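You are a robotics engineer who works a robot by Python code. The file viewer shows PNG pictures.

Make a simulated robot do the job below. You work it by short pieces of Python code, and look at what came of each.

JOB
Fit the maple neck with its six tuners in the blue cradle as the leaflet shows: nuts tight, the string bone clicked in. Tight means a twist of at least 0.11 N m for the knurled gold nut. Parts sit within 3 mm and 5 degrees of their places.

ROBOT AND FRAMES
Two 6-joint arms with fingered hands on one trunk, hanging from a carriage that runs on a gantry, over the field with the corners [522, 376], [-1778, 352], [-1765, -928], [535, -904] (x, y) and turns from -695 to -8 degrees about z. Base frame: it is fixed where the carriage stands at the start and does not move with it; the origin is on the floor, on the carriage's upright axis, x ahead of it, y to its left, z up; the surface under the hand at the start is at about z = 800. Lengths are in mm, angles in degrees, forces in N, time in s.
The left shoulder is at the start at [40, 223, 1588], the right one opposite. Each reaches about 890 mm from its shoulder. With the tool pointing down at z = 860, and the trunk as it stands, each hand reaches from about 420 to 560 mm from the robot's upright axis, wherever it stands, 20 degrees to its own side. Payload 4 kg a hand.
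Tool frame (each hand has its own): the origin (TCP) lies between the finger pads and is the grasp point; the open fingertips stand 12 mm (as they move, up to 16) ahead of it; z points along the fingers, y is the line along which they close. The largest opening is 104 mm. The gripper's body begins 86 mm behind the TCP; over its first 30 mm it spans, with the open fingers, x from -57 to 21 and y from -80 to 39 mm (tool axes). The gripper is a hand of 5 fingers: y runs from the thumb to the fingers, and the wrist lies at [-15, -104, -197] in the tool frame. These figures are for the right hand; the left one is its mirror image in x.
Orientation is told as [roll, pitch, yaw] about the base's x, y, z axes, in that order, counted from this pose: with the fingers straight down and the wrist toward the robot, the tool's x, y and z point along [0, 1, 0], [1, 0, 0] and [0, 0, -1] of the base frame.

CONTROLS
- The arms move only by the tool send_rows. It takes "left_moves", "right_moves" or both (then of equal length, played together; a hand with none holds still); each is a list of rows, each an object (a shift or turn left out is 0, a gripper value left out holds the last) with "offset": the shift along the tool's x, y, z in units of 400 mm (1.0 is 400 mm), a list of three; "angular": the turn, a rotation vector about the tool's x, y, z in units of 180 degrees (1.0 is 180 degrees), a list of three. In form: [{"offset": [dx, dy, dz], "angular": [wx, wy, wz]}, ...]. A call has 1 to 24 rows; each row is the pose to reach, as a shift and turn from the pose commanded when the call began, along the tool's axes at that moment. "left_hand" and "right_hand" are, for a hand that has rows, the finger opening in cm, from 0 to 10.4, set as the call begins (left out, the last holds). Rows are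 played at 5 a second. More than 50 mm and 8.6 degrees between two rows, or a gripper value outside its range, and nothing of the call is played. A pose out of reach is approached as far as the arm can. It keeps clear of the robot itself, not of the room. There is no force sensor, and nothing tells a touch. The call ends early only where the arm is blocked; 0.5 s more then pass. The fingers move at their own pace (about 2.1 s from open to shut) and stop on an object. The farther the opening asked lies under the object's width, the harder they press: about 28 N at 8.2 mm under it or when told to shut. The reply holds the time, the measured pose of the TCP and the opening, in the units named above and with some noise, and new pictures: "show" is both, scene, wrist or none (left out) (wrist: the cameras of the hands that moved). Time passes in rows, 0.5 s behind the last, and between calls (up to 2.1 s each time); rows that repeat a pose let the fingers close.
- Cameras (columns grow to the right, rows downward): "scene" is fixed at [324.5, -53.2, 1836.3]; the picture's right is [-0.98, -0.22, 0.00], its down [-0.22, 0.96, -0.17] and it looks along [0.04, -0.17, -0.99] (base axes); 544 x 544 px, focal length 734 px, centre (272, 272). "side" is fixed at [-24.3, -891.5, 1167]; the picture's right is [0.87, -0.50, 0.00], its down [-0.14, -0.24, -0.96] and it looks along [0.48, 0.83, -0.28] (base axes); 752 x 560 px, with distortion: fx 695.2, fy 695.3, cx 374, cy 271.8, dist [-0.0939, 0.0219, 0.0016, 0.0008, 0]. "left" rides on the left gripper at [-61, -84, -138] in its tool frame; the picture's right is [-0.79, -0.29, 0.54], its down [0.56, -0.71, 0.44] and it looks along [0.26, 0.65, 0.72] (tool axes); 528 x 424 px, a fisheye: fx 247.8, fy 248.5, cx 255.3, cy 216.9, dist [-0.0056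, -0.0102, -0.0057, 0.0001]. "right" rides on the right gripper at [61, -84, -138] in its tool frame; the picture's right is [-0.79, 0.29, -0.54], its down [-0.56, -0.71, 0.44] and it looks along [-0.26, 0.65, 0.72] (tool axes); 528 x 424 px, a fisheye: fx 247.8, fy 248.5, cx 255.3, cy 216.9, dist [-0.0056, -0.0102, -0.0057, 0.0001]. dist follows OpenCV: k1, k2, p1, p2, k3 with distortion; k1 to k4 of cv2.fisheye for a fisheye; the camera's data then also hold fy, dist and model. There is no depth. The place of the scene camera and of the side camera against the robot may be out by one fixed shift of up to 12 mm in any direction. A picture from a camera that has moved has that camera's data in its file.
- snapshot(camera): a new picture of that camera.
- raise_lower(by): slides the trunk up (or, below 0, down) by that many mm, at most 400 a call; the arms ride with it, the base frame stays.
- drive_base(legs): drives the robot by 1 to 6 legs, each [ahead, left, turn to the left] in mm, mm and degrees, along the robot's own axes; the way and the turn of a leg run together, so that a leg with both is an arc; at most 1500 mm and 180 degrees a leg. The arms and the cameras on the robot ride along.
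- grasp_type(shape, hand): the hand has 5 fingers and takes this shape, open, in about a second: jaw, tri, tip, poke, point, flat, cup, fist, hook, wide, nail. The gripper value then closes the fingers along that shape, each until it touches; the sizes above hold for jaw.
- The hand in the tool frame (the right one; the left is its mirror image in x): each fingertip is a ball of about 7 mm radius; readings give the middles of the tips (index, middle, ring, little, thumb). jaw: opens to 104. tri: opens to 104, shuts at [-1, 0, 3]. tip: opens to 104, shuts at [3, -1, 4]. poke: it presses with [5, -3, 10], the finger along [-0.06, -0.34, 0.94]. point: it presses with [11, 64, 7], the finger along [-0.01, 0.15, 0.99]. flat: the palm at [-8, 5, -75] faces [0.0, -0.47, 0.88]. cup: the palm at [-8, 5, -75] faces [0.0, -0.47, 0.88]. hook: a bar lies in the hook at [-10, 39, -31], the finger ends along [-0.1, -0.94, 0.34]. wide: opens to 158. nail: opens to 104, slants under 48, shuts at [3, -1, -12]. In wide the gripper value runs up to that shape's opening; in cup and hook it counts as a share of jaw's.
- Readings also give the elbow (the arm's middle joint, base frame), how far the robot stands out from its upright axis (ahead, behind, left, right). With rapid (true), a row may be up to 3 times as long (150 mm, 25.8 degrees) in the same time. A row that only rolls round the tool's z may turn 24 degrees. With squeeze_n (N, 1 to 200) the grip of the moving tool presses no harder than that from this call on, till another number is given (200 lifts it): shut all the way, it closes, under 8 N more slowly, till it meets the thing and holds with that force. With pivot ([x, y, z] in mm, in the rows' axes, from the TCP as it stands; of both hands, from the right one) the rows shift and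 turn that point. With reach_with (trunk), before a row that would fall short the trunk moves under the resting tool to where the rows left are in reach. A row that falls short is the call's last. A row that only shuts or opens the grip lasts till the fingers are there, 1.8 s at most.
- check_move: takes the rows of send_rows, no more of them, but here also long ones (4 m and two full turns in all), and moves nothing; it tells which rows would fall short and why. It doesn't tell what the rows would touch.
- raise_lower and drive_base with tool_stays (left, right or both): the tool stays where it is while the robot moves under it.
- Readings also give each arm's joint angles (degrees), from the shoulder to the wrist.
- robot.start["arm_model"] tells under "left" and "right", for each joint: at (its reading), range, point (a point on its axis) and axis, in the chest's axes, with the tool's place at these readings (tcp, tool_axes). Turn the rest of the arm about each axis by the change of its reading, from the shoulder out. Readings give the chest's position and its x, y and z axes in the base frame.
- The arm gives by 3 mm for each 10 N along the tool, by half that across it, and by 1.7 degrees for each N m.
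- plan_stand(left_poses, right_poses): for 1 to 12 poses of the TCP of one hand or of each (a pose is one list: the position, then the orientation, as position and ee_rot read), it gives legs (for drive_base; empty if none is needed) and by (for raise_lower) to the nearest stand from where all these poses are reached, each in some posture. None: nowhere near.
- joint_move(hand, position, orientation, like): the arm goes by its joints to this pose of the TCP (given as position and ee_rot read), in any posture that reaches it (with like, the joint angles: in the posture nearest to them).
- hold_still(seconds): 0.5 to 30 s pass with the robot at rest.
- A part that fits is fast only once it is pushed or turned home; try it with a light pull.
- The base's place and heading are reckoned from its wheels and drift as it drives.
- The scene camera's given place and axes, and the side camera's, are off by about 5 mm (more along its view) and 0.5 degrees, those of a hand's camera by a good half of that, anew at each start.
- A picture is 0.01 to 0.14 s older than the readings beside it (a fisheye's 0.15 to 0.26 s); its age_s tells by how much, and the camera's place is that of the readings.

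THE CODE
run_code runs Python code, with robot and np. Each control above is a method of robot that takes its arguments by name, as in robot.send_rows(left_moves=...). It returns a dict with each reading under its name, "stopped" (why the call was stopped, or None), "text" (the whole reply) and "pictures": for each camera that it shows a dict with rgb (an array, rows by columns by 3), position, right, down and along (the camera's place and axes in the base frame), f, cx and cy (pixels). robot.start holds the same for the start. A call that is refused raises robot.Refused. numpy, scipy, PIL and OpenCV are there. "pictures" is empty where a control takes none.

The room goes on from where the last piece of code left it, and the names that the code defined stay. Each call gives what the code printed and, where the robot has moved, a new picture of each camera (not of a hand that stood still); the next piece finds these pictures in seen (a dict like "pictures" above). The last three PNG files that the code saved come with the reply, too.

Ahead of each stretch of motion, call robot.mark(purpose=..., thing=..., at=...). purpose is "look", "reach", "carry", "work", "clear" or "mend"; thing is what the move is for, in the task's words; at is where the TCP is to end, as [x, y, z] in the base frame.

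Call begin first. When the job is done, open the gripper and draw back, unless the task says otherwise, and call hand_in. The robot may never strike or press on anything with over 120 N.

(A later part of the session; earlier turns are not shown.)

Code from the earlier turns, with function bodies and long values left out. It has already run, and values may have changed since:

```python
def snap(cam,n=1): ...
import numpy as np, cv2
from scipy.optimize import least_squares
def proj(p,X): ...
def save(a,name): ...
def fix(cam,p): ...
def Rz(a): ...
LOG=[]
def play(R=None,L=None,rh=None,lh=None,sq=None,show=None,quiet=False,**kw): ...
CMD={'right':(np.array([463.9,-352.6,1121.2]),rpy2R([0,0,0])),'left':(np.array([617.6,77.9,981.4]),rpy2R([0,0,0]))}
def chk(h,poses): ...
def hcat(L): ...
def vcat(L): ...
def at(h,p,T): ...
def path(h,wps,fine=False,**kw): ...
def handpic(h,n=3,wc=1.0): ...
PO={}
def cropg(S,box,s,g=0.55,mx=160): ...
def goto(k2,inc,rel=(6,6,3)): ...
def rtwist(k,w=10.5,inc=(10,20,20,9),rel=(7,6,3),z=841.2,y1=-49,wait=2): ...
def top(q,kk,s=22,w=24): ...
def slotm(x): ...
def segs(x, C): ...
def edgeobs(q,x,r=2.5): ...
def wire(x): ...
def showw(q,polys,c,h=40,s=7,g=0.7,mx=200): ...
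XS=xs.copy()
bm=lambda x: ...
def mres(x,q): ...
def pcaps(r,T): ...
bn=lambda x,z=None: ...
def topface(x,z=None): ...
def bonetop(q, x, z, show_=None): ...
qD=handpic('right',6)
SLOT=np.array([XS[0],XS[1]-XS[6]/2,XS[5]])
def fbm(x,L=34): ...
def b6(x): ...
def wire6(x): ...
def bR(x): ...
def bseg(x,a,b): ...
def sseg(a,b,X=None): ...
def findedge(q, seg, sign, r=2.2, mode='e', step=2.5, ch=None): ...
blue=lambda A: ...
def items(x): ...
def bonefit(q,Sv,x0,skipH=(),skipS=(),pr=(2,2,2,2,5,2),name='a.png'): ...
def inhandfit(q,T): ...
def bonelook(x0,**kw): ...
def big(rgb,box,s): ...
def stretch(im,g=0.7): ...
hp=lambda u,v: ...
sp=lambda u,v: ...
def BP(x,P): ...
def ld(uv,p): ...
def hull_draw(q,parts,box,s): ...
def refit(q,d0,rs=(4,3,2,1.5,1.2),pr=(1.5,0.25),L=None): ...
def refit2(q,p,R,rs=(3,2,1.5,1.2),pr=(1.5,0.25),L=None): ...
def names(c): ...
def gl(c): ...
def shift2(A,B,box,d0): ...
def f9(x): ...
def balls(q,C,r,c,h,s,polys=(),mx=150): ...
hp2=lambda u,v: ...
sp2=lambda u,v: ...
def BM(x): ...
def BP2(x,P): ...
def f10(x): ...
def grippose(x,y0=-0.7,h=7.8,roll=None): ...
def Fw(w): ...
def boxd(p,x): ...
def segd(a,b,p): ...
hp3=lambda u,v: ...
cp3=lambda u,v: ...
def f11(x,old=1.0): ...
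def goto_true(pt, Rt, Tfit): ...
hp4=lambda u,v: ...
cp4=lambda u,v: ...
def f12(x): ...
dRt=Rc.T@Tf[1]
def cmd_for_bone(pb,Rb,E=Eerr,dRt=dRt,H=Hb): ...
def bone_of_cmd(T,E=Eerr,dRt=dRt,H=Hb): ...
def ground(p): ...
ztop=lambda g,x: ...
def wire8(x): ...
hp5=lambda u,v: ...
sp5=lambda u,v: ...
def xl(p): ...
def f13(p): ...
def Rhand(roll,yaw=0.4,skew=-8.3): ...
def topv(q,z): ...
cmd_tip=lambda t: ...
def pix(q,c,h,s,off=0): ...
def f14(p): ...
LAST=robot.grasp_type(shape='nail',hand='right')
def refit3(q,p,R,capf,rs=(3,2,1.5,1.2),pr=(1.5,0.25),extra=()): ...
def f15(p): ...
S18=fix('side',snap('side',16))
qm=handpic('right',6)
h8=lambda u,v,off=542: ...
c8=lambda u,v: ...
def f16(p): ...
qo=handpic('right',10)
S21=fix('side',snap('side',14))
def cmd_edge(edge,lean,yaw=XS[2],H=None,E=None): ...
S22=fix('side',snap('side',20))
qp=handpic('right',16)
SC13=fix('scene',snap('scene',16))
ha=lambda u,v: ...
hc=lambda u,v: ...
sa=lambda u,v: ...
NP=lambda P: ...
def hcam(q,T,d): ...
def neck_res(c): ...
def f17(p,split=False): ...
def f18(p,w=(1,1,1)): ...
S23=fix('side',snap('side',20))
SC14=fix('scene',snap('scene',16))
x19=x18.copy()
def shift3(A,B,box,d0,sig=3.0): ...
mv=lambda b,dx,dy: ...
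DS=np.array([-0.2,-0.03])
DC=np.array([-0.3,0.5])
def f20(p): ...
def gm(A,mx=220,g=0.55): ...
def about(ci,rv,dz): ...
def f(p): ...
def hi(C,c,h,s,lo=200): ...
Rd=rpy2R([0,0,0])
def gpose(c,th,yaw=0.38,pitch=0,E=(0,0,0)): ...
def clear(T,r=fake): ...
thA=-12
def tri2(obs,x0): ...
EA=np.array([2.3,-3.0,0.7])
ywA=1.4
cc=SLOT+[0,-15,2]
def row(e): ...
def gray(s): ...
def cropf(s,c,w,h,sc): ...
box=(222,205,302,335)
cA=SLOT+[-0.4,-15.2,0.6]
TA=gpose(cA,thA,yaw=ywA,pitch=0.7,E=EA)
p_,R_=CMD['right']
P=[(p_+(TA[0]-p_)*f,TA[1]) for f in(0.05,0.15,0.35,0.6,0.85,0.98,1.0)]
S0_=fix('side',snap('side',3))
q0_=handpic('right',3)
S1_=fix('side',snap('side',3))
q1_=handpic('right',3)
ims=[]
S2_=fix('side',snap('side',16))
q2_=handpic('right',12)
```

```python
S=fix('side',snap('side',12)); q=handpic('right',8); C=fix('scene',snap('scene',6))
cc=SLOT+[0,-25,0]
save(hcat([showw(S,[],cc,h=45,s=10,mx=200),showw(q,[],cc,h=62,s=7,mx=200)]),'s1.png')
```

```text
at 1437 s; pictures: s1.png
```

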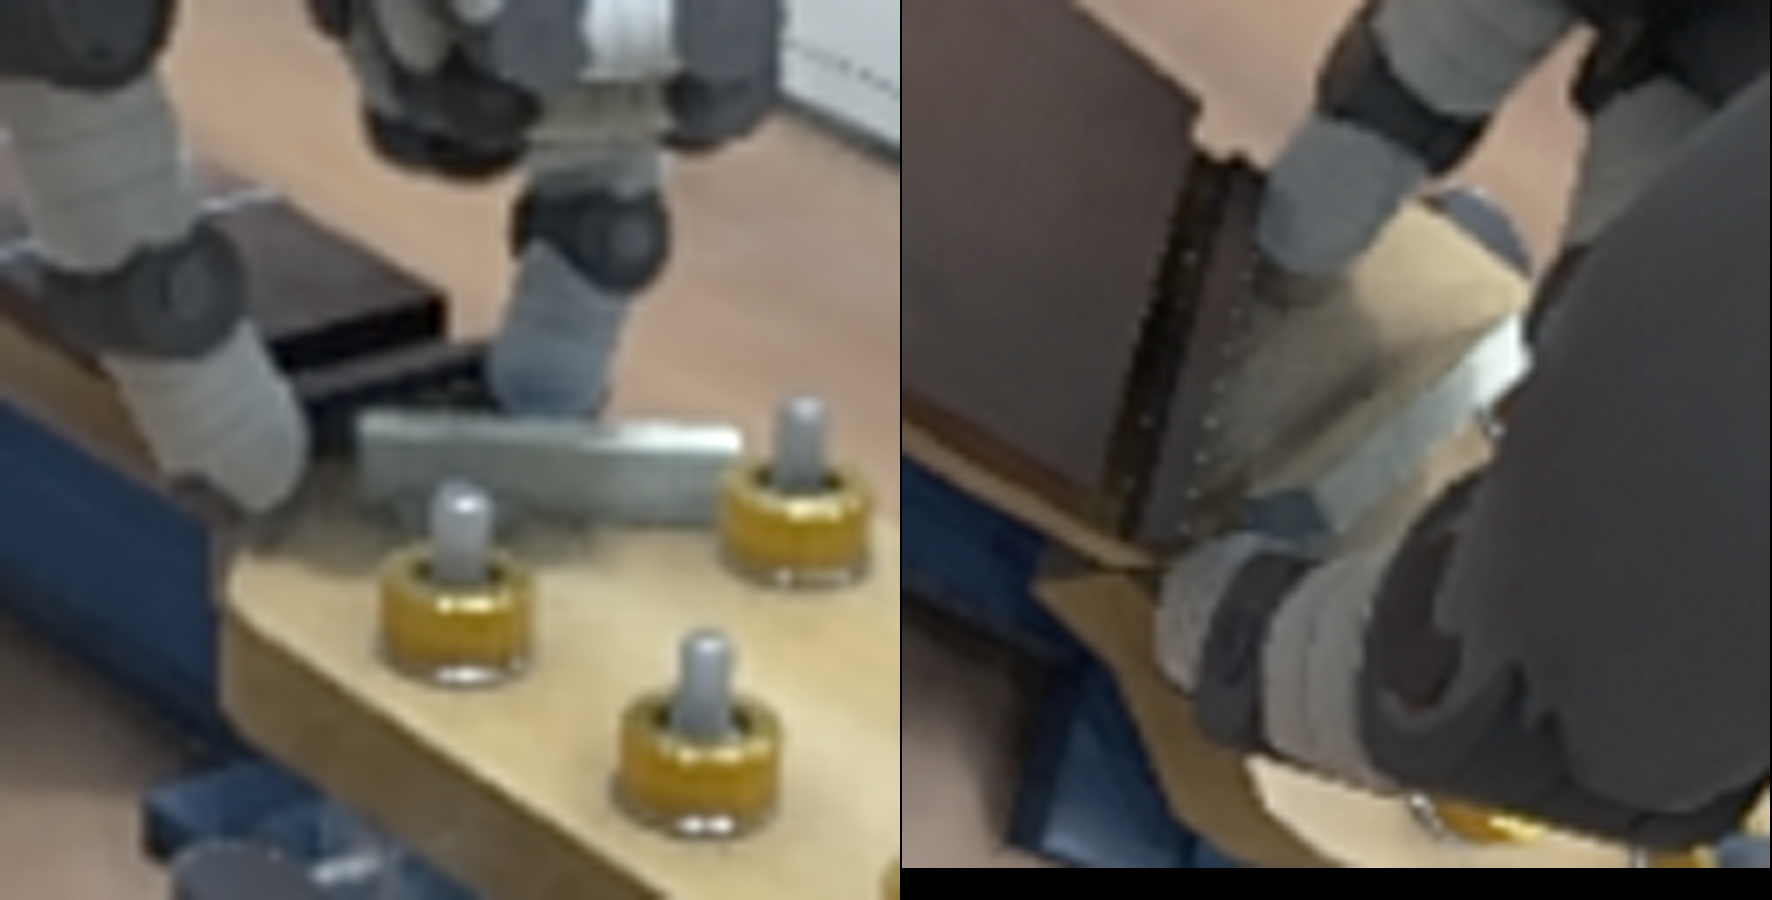

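```python
sb_=pix(S,cc,45,10)
obs=[([-21.25,2.92,0],(358,438)),([-21.25,-2.92,0],(364,420)),([21.25,2.92,0],(738,448)),([21.25,-2.92,0],(742,428)),([-21.25,2.92,10.39],(356,517))]
def f(p):
    x=np.r_[p[0],p[1],845.77,p[2],180,0,10.67,0.28]
    return np.concatenate([proj(S,BP2(x,[a]))[0]+DS-sb_(*b) for a,b in obs])
s=least_squares(f,[424,-310,-40]); print(s.x,s.x[:2]-SLOT[:2],s.fun.round(2))
xU=np.r_[s.x[0],s.x[1],845.77,s.x[2],180,0,10.67,0.28]
print((BP2(xU,[[a*21.25,b*2.92,0] for a in(-1,1) for b in(-1,1)])-SLOT).round(1))
print({k:(np.array(v)[:2]-SLOT[:2]).round(1) for k,v in PO.items()} if isinstance(PO,dict) else PO-SLOT[:2])
q1=fix('right',at('right',q['raw'],(CMD['right'][0]+EA+[0.9,-0.3,-1.2],CMD['right'][1]@dRt)))
save(hcat([showw(S,wire8(xU)[:10],cc,h=45,s=10,mx=200),showw(q1,wire8(xU)[:10]+wire(XS),cc,h=62,s=7,mx=200)]),'s1.png')
for yw in(-140,-160,-175,-188): print(yw,chk('right',[(np.array([421,-300,870.]),Rz(yw*f)@Rd) for f in(0.5,1)]))
```

```text
[ 428.78 -309.62  -35.57] [  7.14 -34.14] [ 0.42 -0.18 -0.2  -0.43  0.07  0.21 -0.61  0.15  0.32  0.31]
[[ -8.4 -19.4   5. ]
 [-11.8 -24.2   5. ]
 [ 26.1 -44.1   5. ]
 [ 22.7 -48.9   5. ]]
{'F1': array([  24.9, -142.2]), 'F2': array([ 24.6, -99.9]), 'F3': array([ 24.1, -58. ]), 'N1': array([ -23.2, -143. ]), 'N2': array([ -23.7, -100.2]), 'N3': array([-23.8, -58.2])}
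-140 every row is in reach
-160 every row is in reach
-175 right hand would fall short: row 2 (row 2: joint 5 at its end (1 is at the shoulder); short by 2.0 mm and 17.0 degrees; the last pose is in reach with the trunk moved by 50.0 mm; with reach_with the robot looks for a place from which the rows are in reach)
-188 right hand would fall short: row 2 (row 2: joint 5 at its end (1 is at the shoulder); short by 2.0 mm and 29.0 degrees; another posture of the arm reaches the last pose; with reach_with the robot looks for a place from which the rows are in reach)
at 1439 s; pictures: scene, right, side, s1.png
```

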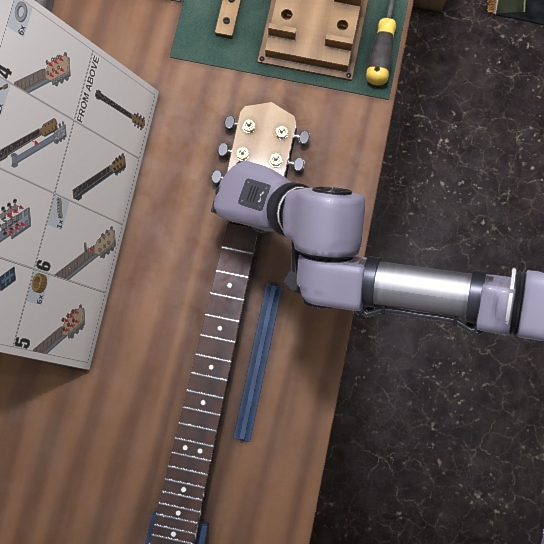

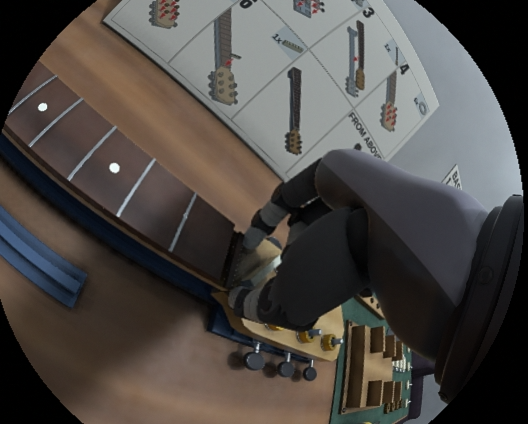

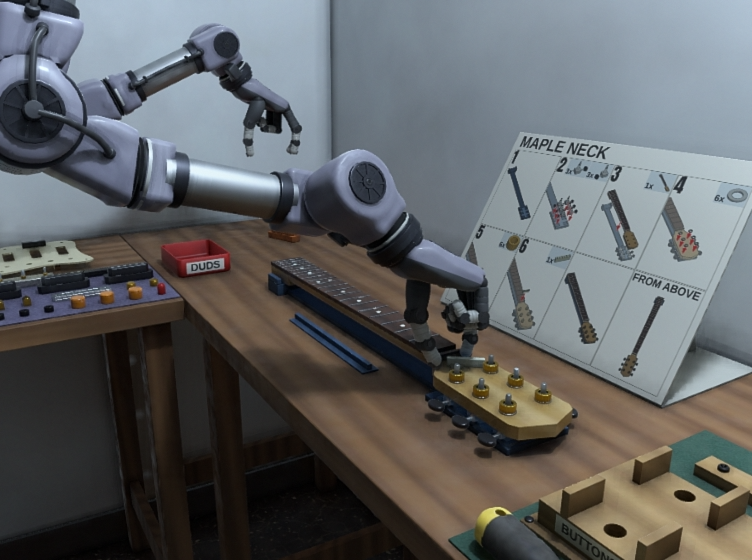

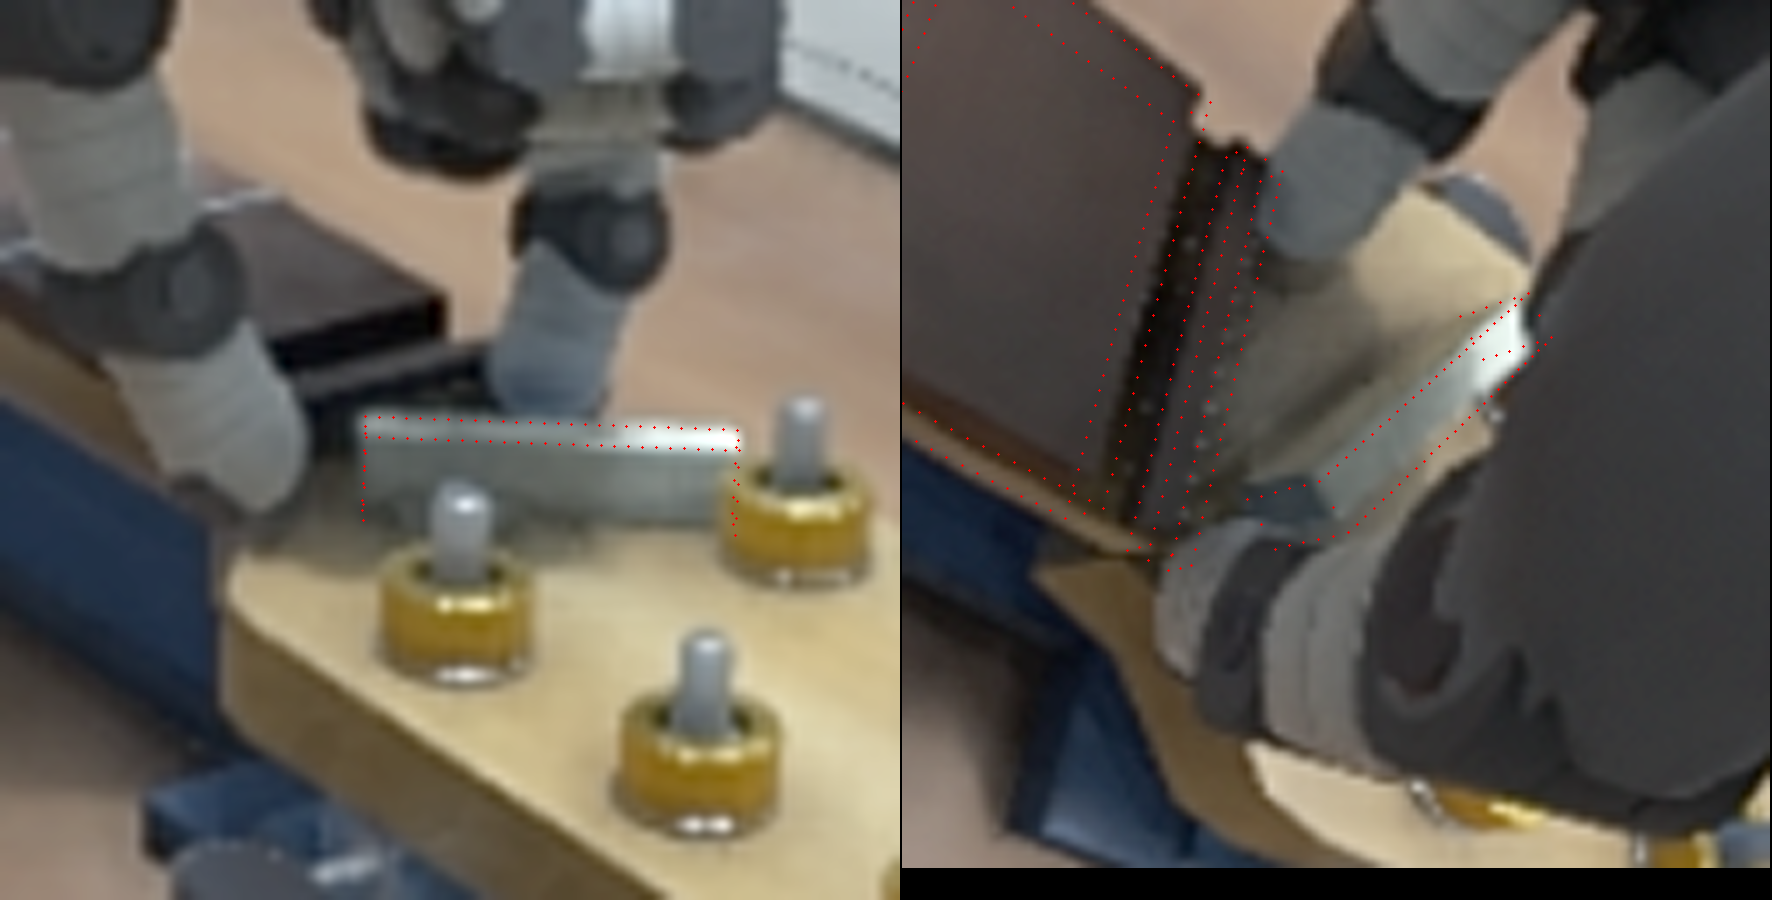

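```python
c_=np.array([421,-299,842.])
save(vcat([hcat([showw(S18,[],c_,40,10,mx=150)[100:650],showw(S21,[],c_,40,10,mx=150)[100:650]]),hcat([showw(S22,[],SLOT+[0,0,18],40,10,mx=200)[100:650],showw(S23,[],SLOT+[0,0,12],40,10,mx=200)[100:650]])]),'s1.png')
save(hcat([cropg(qq['raw'],(215,195,305,335),6,0.7,130) for qq in(qo,qm,qp)]),'s2.png')
save(hcat([showw(SC13,[],SLOT+[0,0,15],h=32,s=12,mx=255,g=1),showw(SC14,[],SLOT+[0,0,10],h=32,s=12,mx=255,g=1)]),'s3.png')
```

```text
at 1439 s; pictures: s1.png, s2.png, s3.png
```

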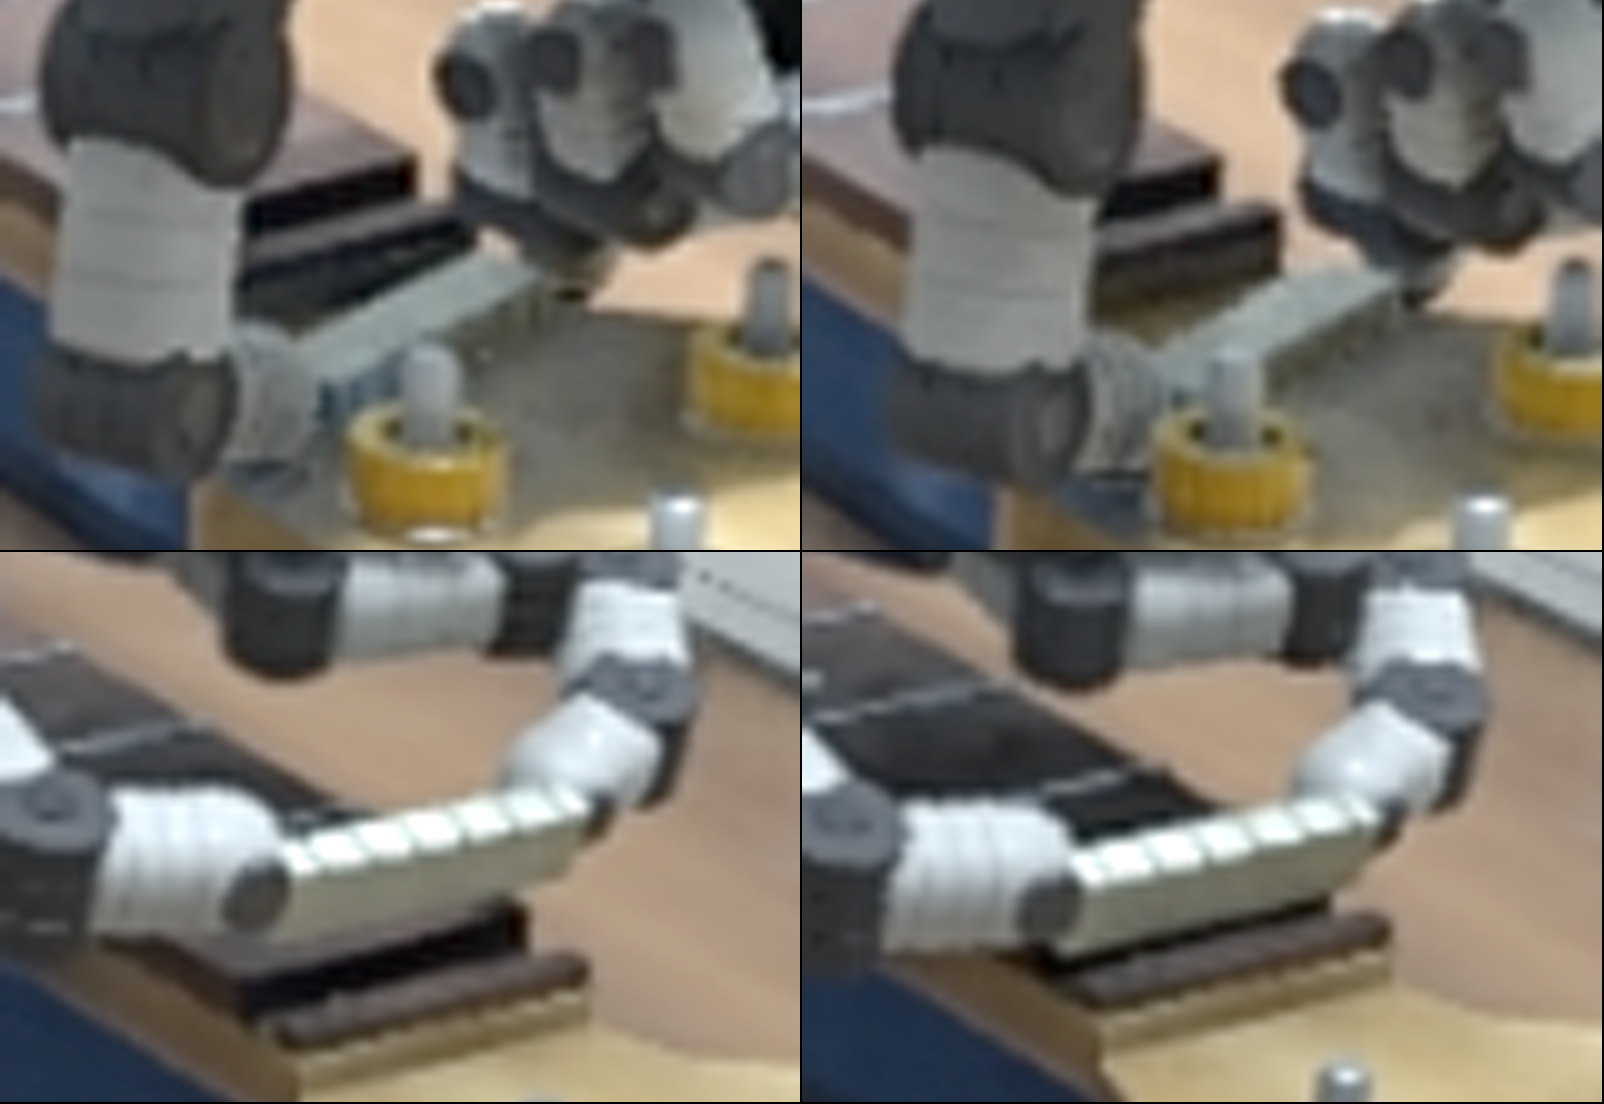

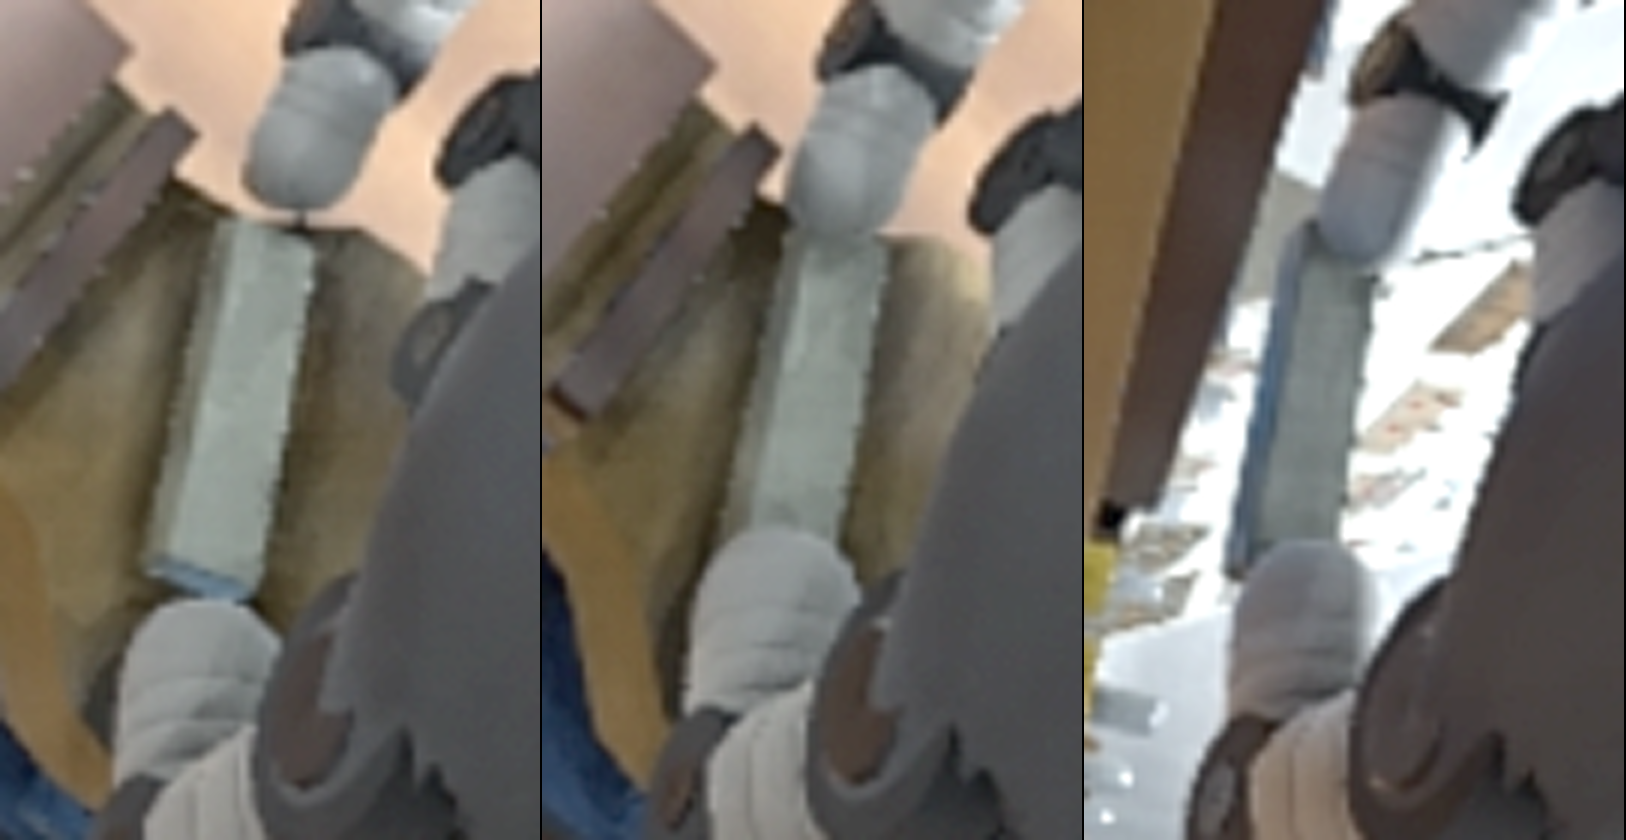

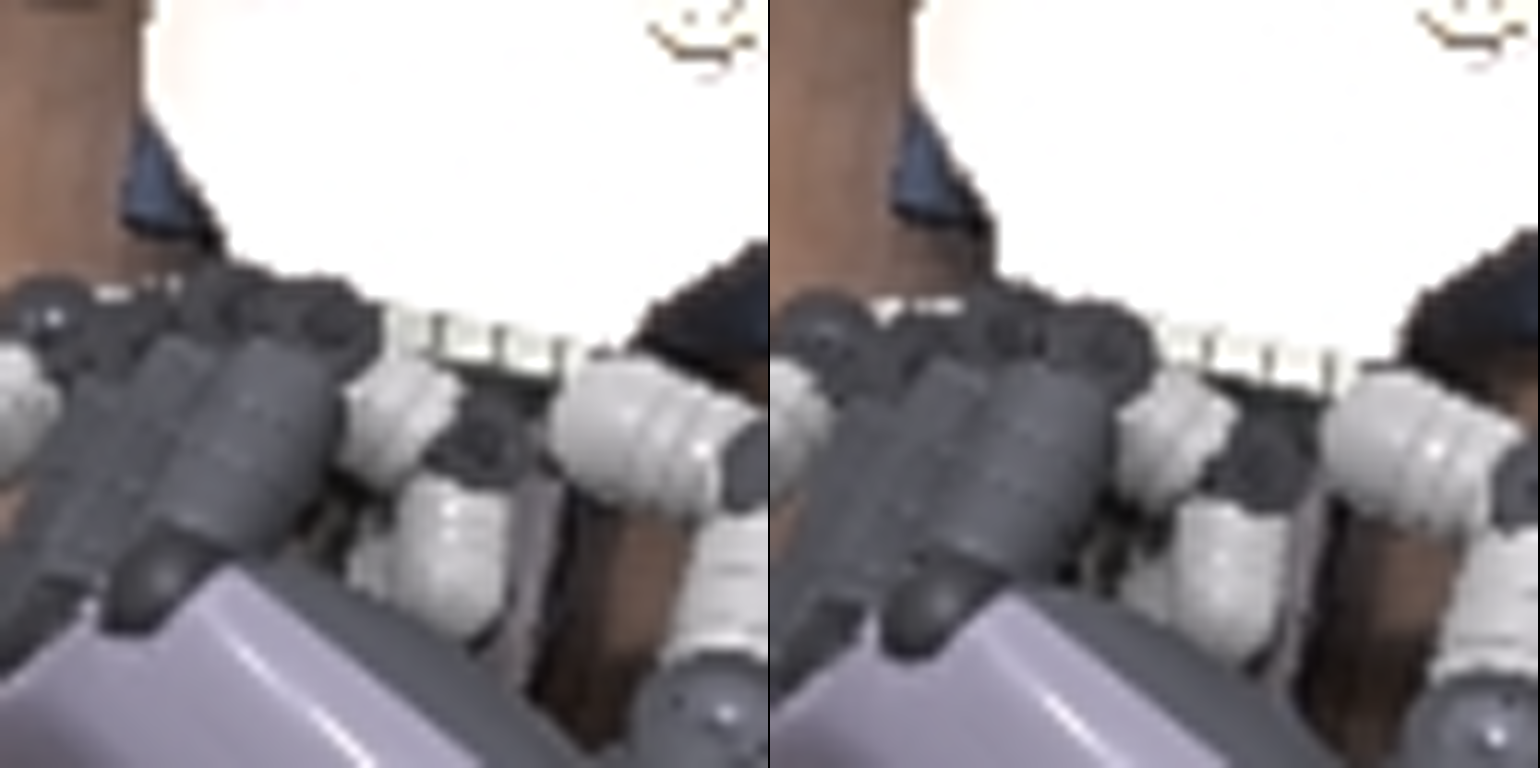

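```python
pc,Rc=LOG[478][0]['right']; F_=np.array([[7.7,22.3,-11.9],[-0.5,-25.4,-12.7]])
Cn=pc+[0.5,-2.5,1.5]+F_@Rc.T; print((Cn-SLOT).round(1)); print('in bone frame',((Cn-x19[:3])@BM(x19)).round(1))
# triangulate the visible tips in that pose from the side and scene pictures
c_=SLOT+[0,0,12]
save(hcat([balls(S23,Cn,7,c_,40,11,wire8(x19),mx=230),balls(SC14,Cn,7,SLOT+[0,0,10],32,13,wire8(x19),mx=255)]),'s1.png')
for i in (471,472,473,475,476): print(row(LOG[i]))
```

```text
[[ 21.    2.8  13.9]
 [-27.4   1.4  14.6]]
in bone frame [[ 22.5   5.6   6.2]
 [-25.9   4.3   6.3]]
('1376.9', 'nail', 'cmd', [421.9, -302.5, 843.0], '[423.5, -304.8, 843.7]', '[0.0, 0.0, 8.6]', '44.0', [8.7, 29.7, -11.6], [1.5, -31.5, -13.9])
('1378.2', 'nail', 'cmd', [421.2, -302.9, 827.2], '[422.7, -305.3, 829.3]', '[0.0, -1.1, 11.5]', '48.3', [8.1, 30.7, -11.1], [1.8, -32.4, -12.4])
('1380.4', 'nail', 'cmd', [421.2, -302.9, 827.2], '[423.5, -304.3, 828.6]', '[0.1, -1.4, 11.6]', '39.6', [7.5, 26.0, -11.8], [0.6, -24.9, -14.6])
('1390.2', 'nail', 'cmd', [424.1, -308.4, 827.5], '[425.0, -310.8, 830.2]', '[0.0, -1.2, 11.9]', '48.7', [8.9, 30.8, -11.0], [-0.3, -32.9, -13.5])
('1392.0', 'nail', 'cmd', [424.5, -309.3, 827.9], '[426.7, -310.0, 829.8]', '[0.1, -1.3, 12.0]', '35.0', [7.9, 22.8, -11.9], [1.7, -25.8, -13.0])
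at 1439 s; pictures: s1.png
```

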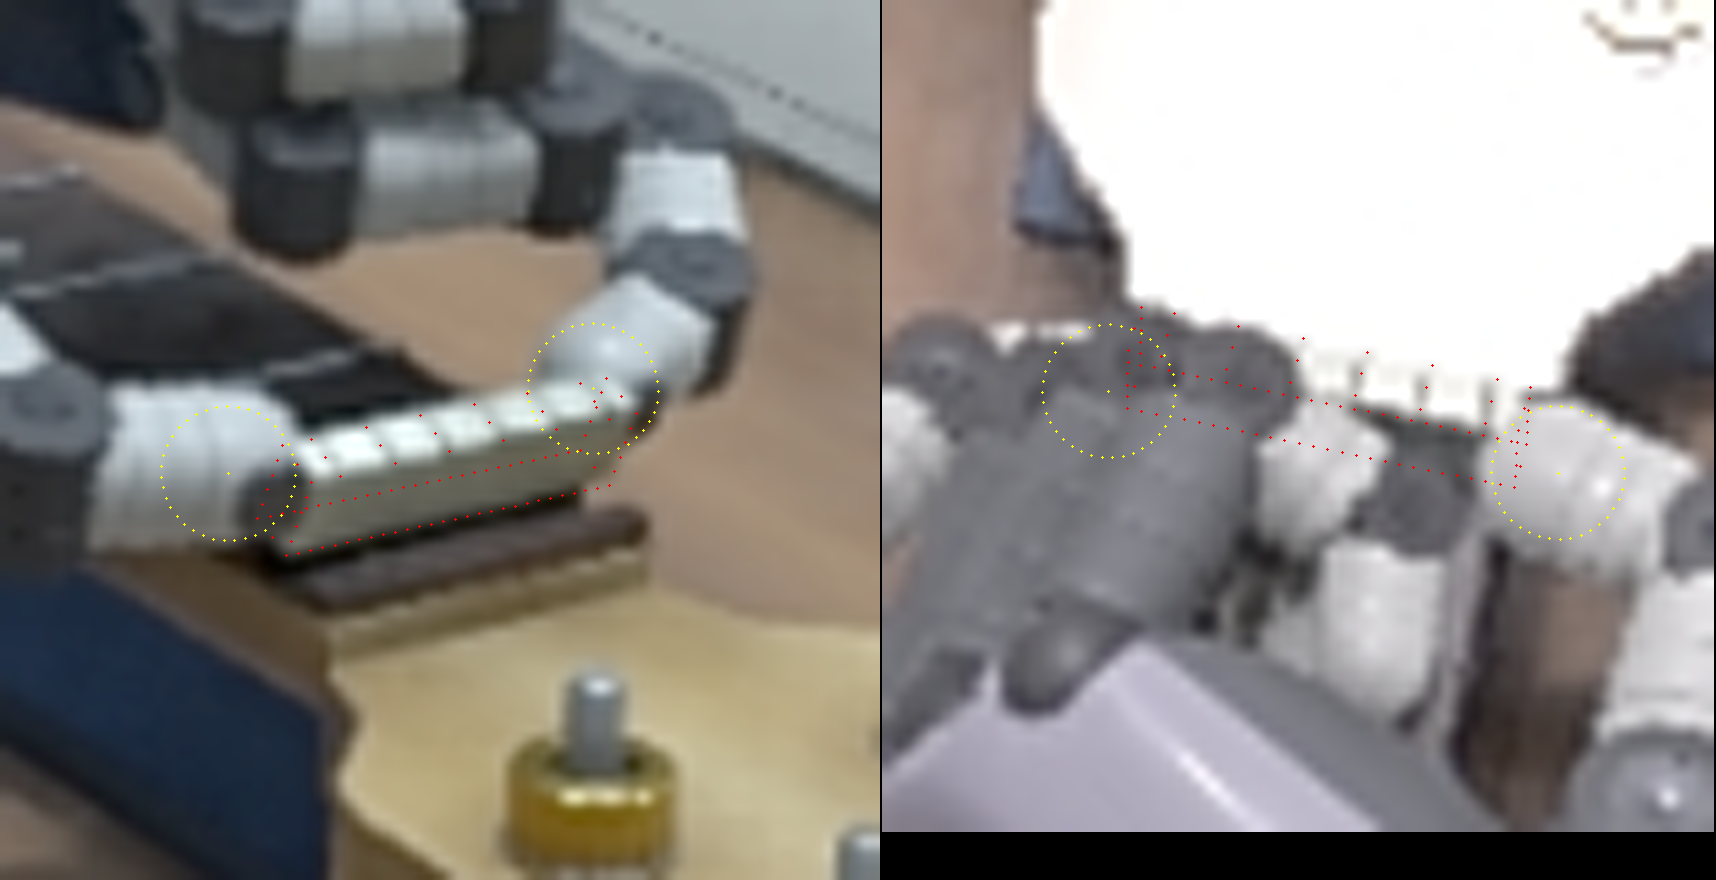

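```python
p_,R_=CMD['right']; Tb=np.array([0.3,-23.0,3.3]); HZ=835.1
def thp(x,y,h,R=R_,E=EA): return (np.array([SLOT[0]+x,SLOT[1]+y,HZ+h])-R@Tb-E,R)
print((p_+EA+R_@Tb-SLOT).round(1))
n_=np.array([0.582,0.813]); a0=np.array([13.5,-42.3])-n_*9.5
W=[(p_+[-1,0.5,4],R_),(p_+[0,-1,15],R_),thp(a0[0]-3,a0[1]+3,22),thp(*a0,16),thp(*a0,10.3)]
P=path('right',W,v=6,blend=5)
P+=[thp(*(a0+n_*d),10.3+max(0,d-2.5)*0.25) for d in(1.5,3.5,5.5,7.5,9.5,11.5,13)]
print(len(P),chk('right',P))
robot.mark(purpose='mend',thing='string bone',at=[float(v) for v in P[-1][0]])
play(R=P,quiet=True); print(LAST['stopped'],LAST['right_position']-CMD['right'][0],LAST['right_gripper_width'],LAST['right_fingertips'][4])
S=fix('side',snap('side',6)); q=handpic('right',4)
save(hcat([showw(S,[],cc,h=45,s=10,mx=200),showw(q,[],cc,h=62,s=7,mx=200)]),'s1.png')
```

```text
[-23.  -16.7   0.7]
19 every row is in reach
None [ 1.28 -1.75  2.43] 30.4 [0.0, -23.3, 1.8]
at 1446 s; pictures: scene, right, side, s1.png
```

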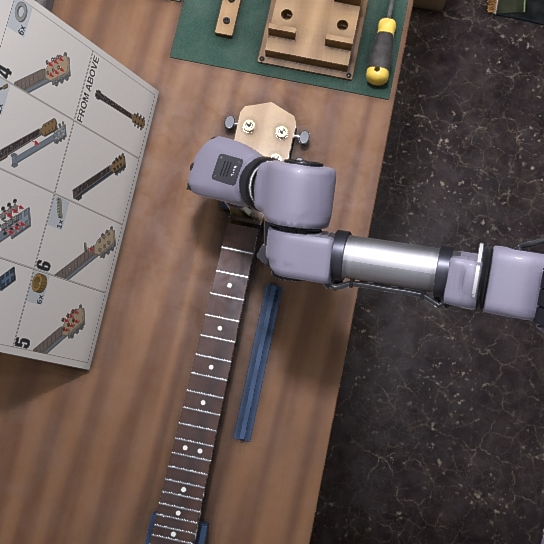

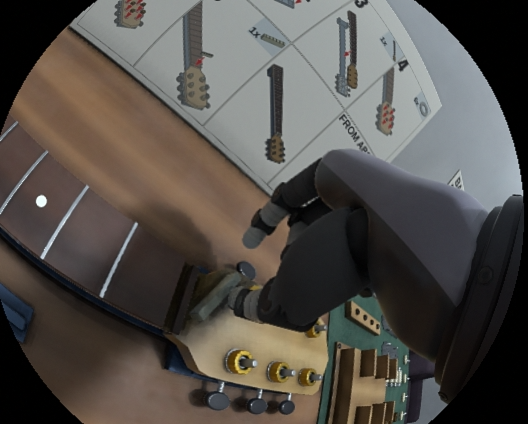

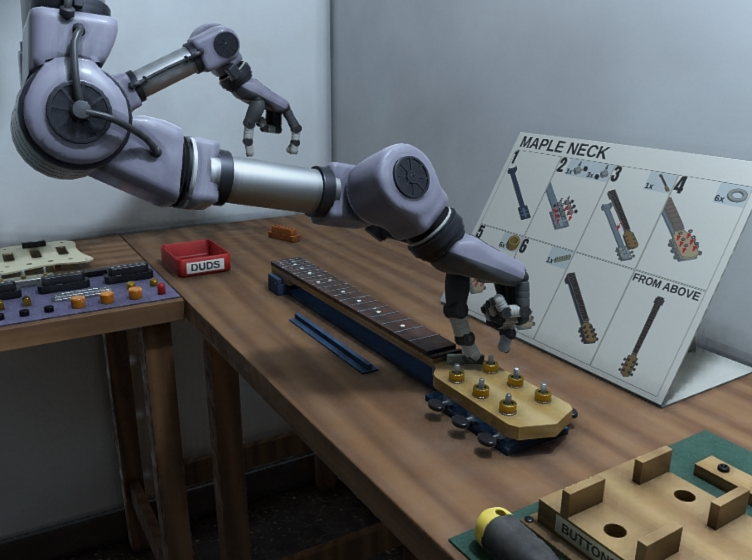

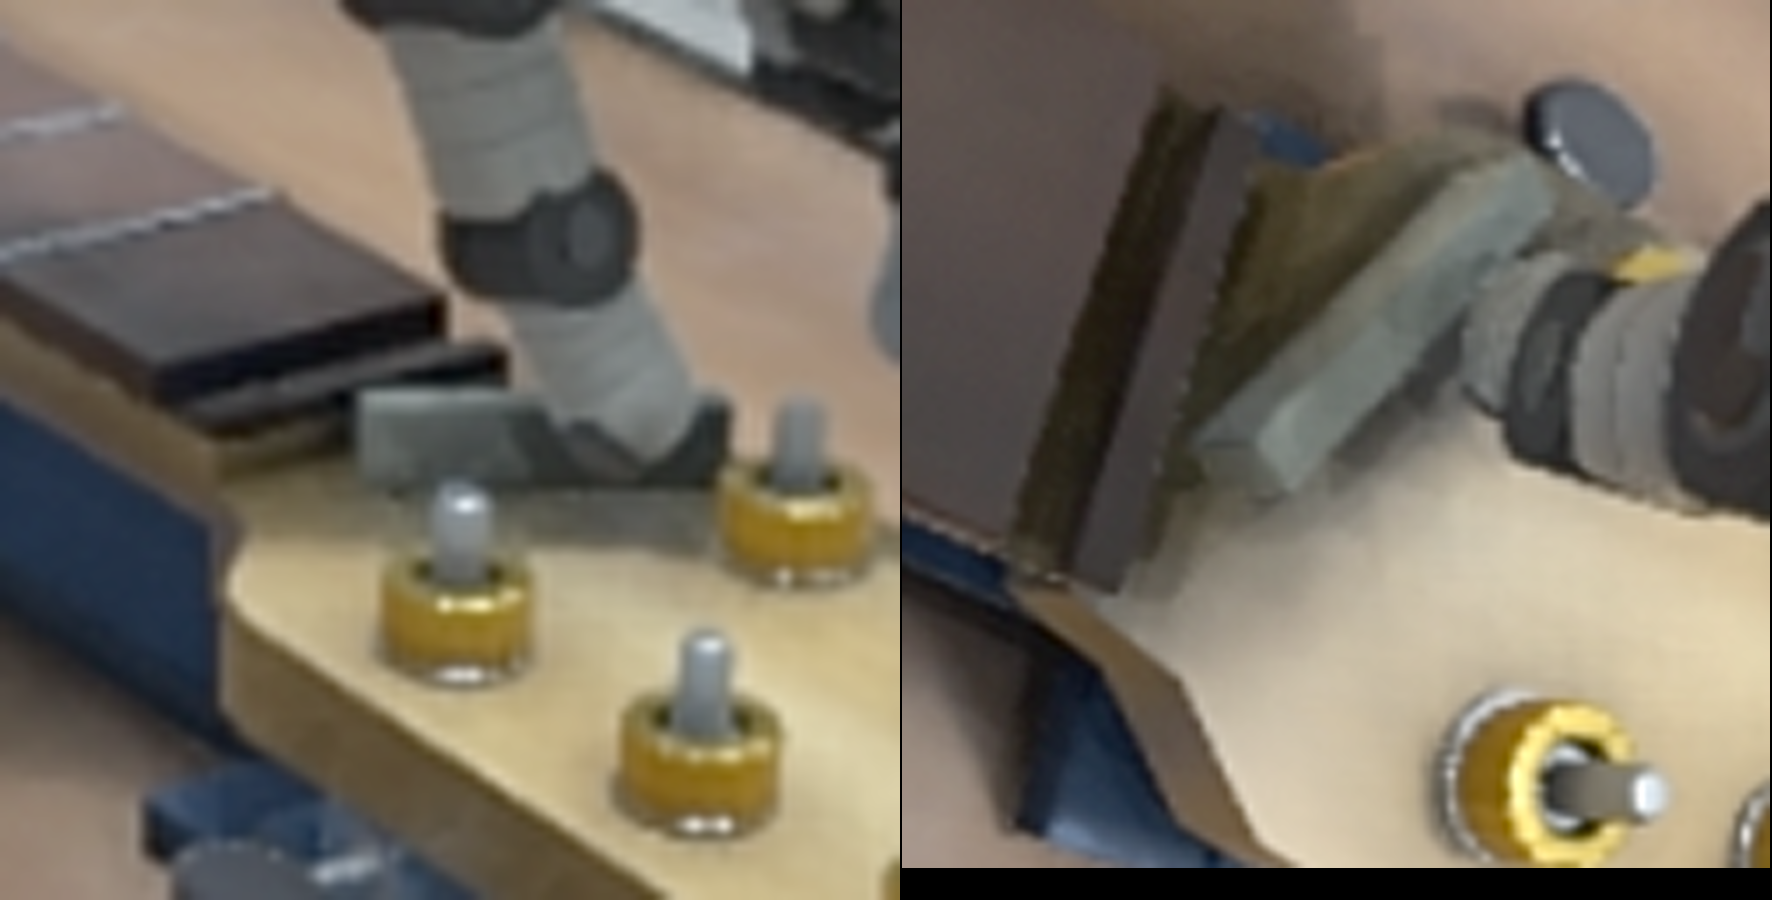

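```python
S=fix('side',snap('side',14)); q=handpic('right',12); C=fix('scene',snap('scene',10))
c3=SLOT+[10,-28,-2]
save(hcat([showw(S,[],c3,h=28,s=16,mx=140),showw(q,[],c3,h=38,s=12,mx=130)]),'s1.png')
save(showw(C,[],c3,h=28,s=14,mx=160),'s2.png')
```

```text
at 1446 s; pictures: s1.png, s2.png
```

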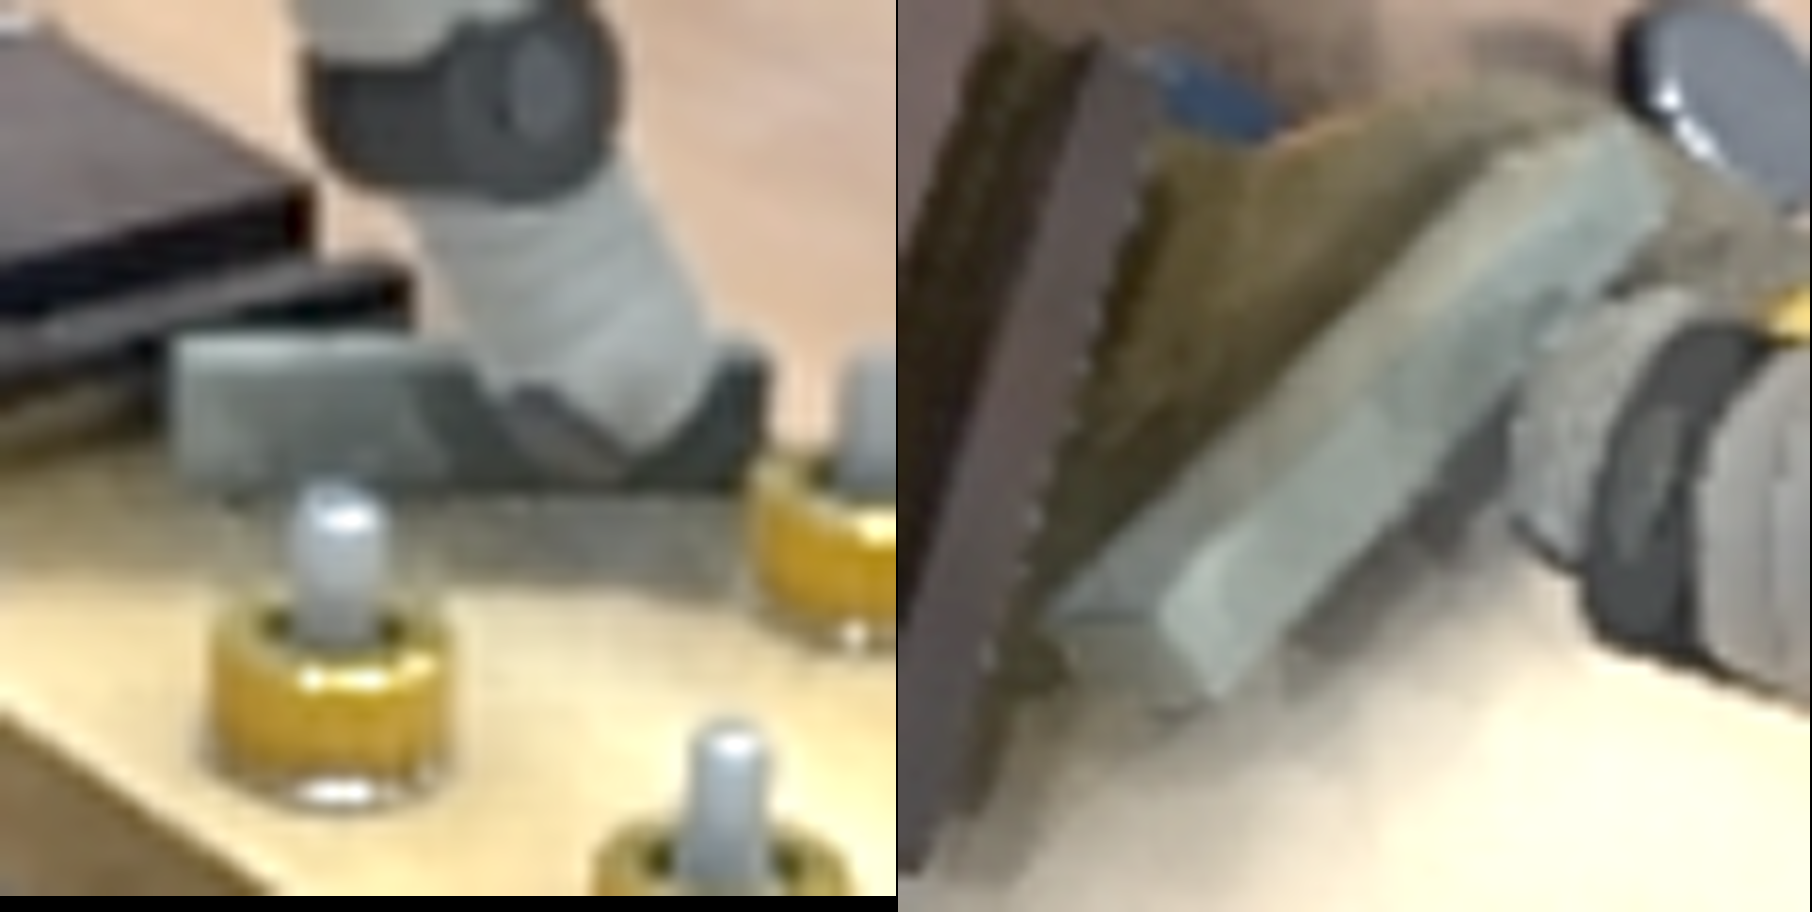

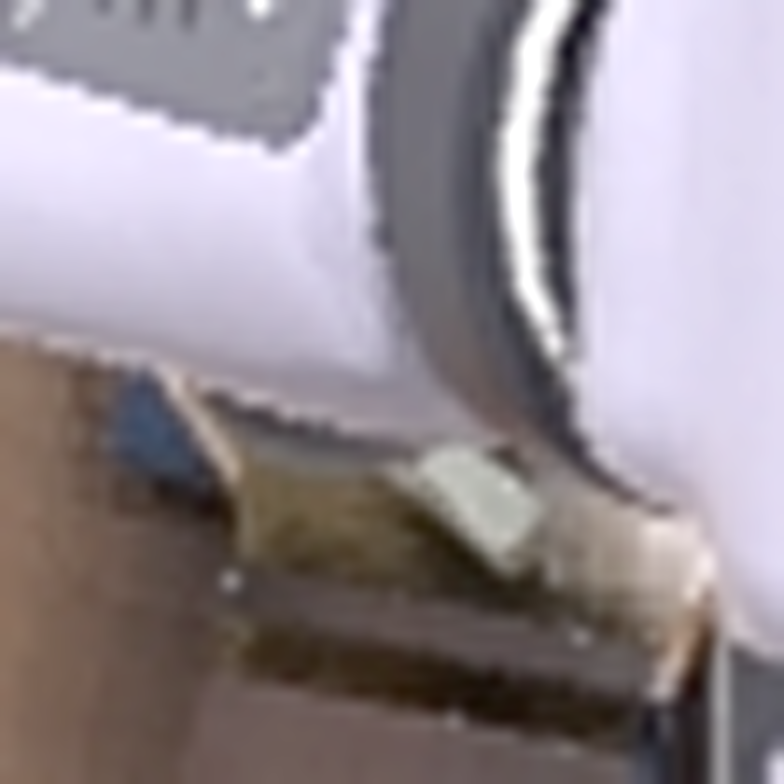

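```python
sb_=pix(S,c3,28,16); cb_=pix(C,c3,28,14)
q1=fix('right',at('right',q['raw'],(CMD['right'][0]+EA+[0.9,-0.3,-1.2],CMD['right'][1]@dRt))); hb=pix(q1,c3,38,12); hb0=pix(q,c3,38,12,off=898)
obs=[([-21.25,2.92,0],(174,362)),([-21.25,-2.92,0],(178,338)),([21.25,2.92,0],(765,366)),([21.25,-2.92,0],(768,342)),([-21.25,2.92,10.39],(172,484))]
oc=[([-21.25,2.92,0],(545,522)),([-21.25,-2.92,0],(503,568))]
def f(p):
    x=np.r_[p[0],p[1],845.77,p[2],180,0,10.67,0.28]
    return np.concatenate([proj(S,BP2(x,[a]))[0]+DS-sb_(*b) for a,b in obs]+[proj(C,BP2(x,[a]))[0]+DC-cb_(*b) for a,b in oc])
s=least_squares(f,[433,-303,-35]); print(s.x,s.x[:2]-SLOT[:2],s.fun.round(2))
xU=np.r_[s.x[0],s.x[1],845.77,s.x[2],180,0,10.67,0.28]
print((BP2(xU,[[a*21.25,b*2.92,0] for a in(-1,1) for b in(-1,1)])-SLOT).round(1))
tb=CMD['right'][0]+EA+CMD['right'][1]@Tb; print('thumb',(tb-SLOT).round(1),tb[2]-HZ,((tb-xU[:3])@Rz(xU[3])).round(1))
save(hcat([balls(S,[tb],7,c3,28,16,wire8(xU)[:10],mx=140),showw(q1,wire8(xU)[:10]+wire(XS),c3,h=38,s=12,mx=130)]),'s1.png')
```

```text
[ 433.95 -301.73  -32.01] [ 12.31 -26.25] [ 0.2   0.17 -0.39 -0.34  0.34  0.37 -0.43 -0.14  0.03  0.88 -0.27  0.25 -0.24 -0.12]
[[ -4.2 -12.5   5. ]
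 [ -7.3 -17.5   5. ]
 [ 31.9 -35.    5. ]
 [ 28.8 -40.    5. ]]
thumb [ 15.5 -39.5   7.3] 12.924999999999955 [ 9.7 -9.5  2.3]
at 1446 s; pictures: s1.png
```

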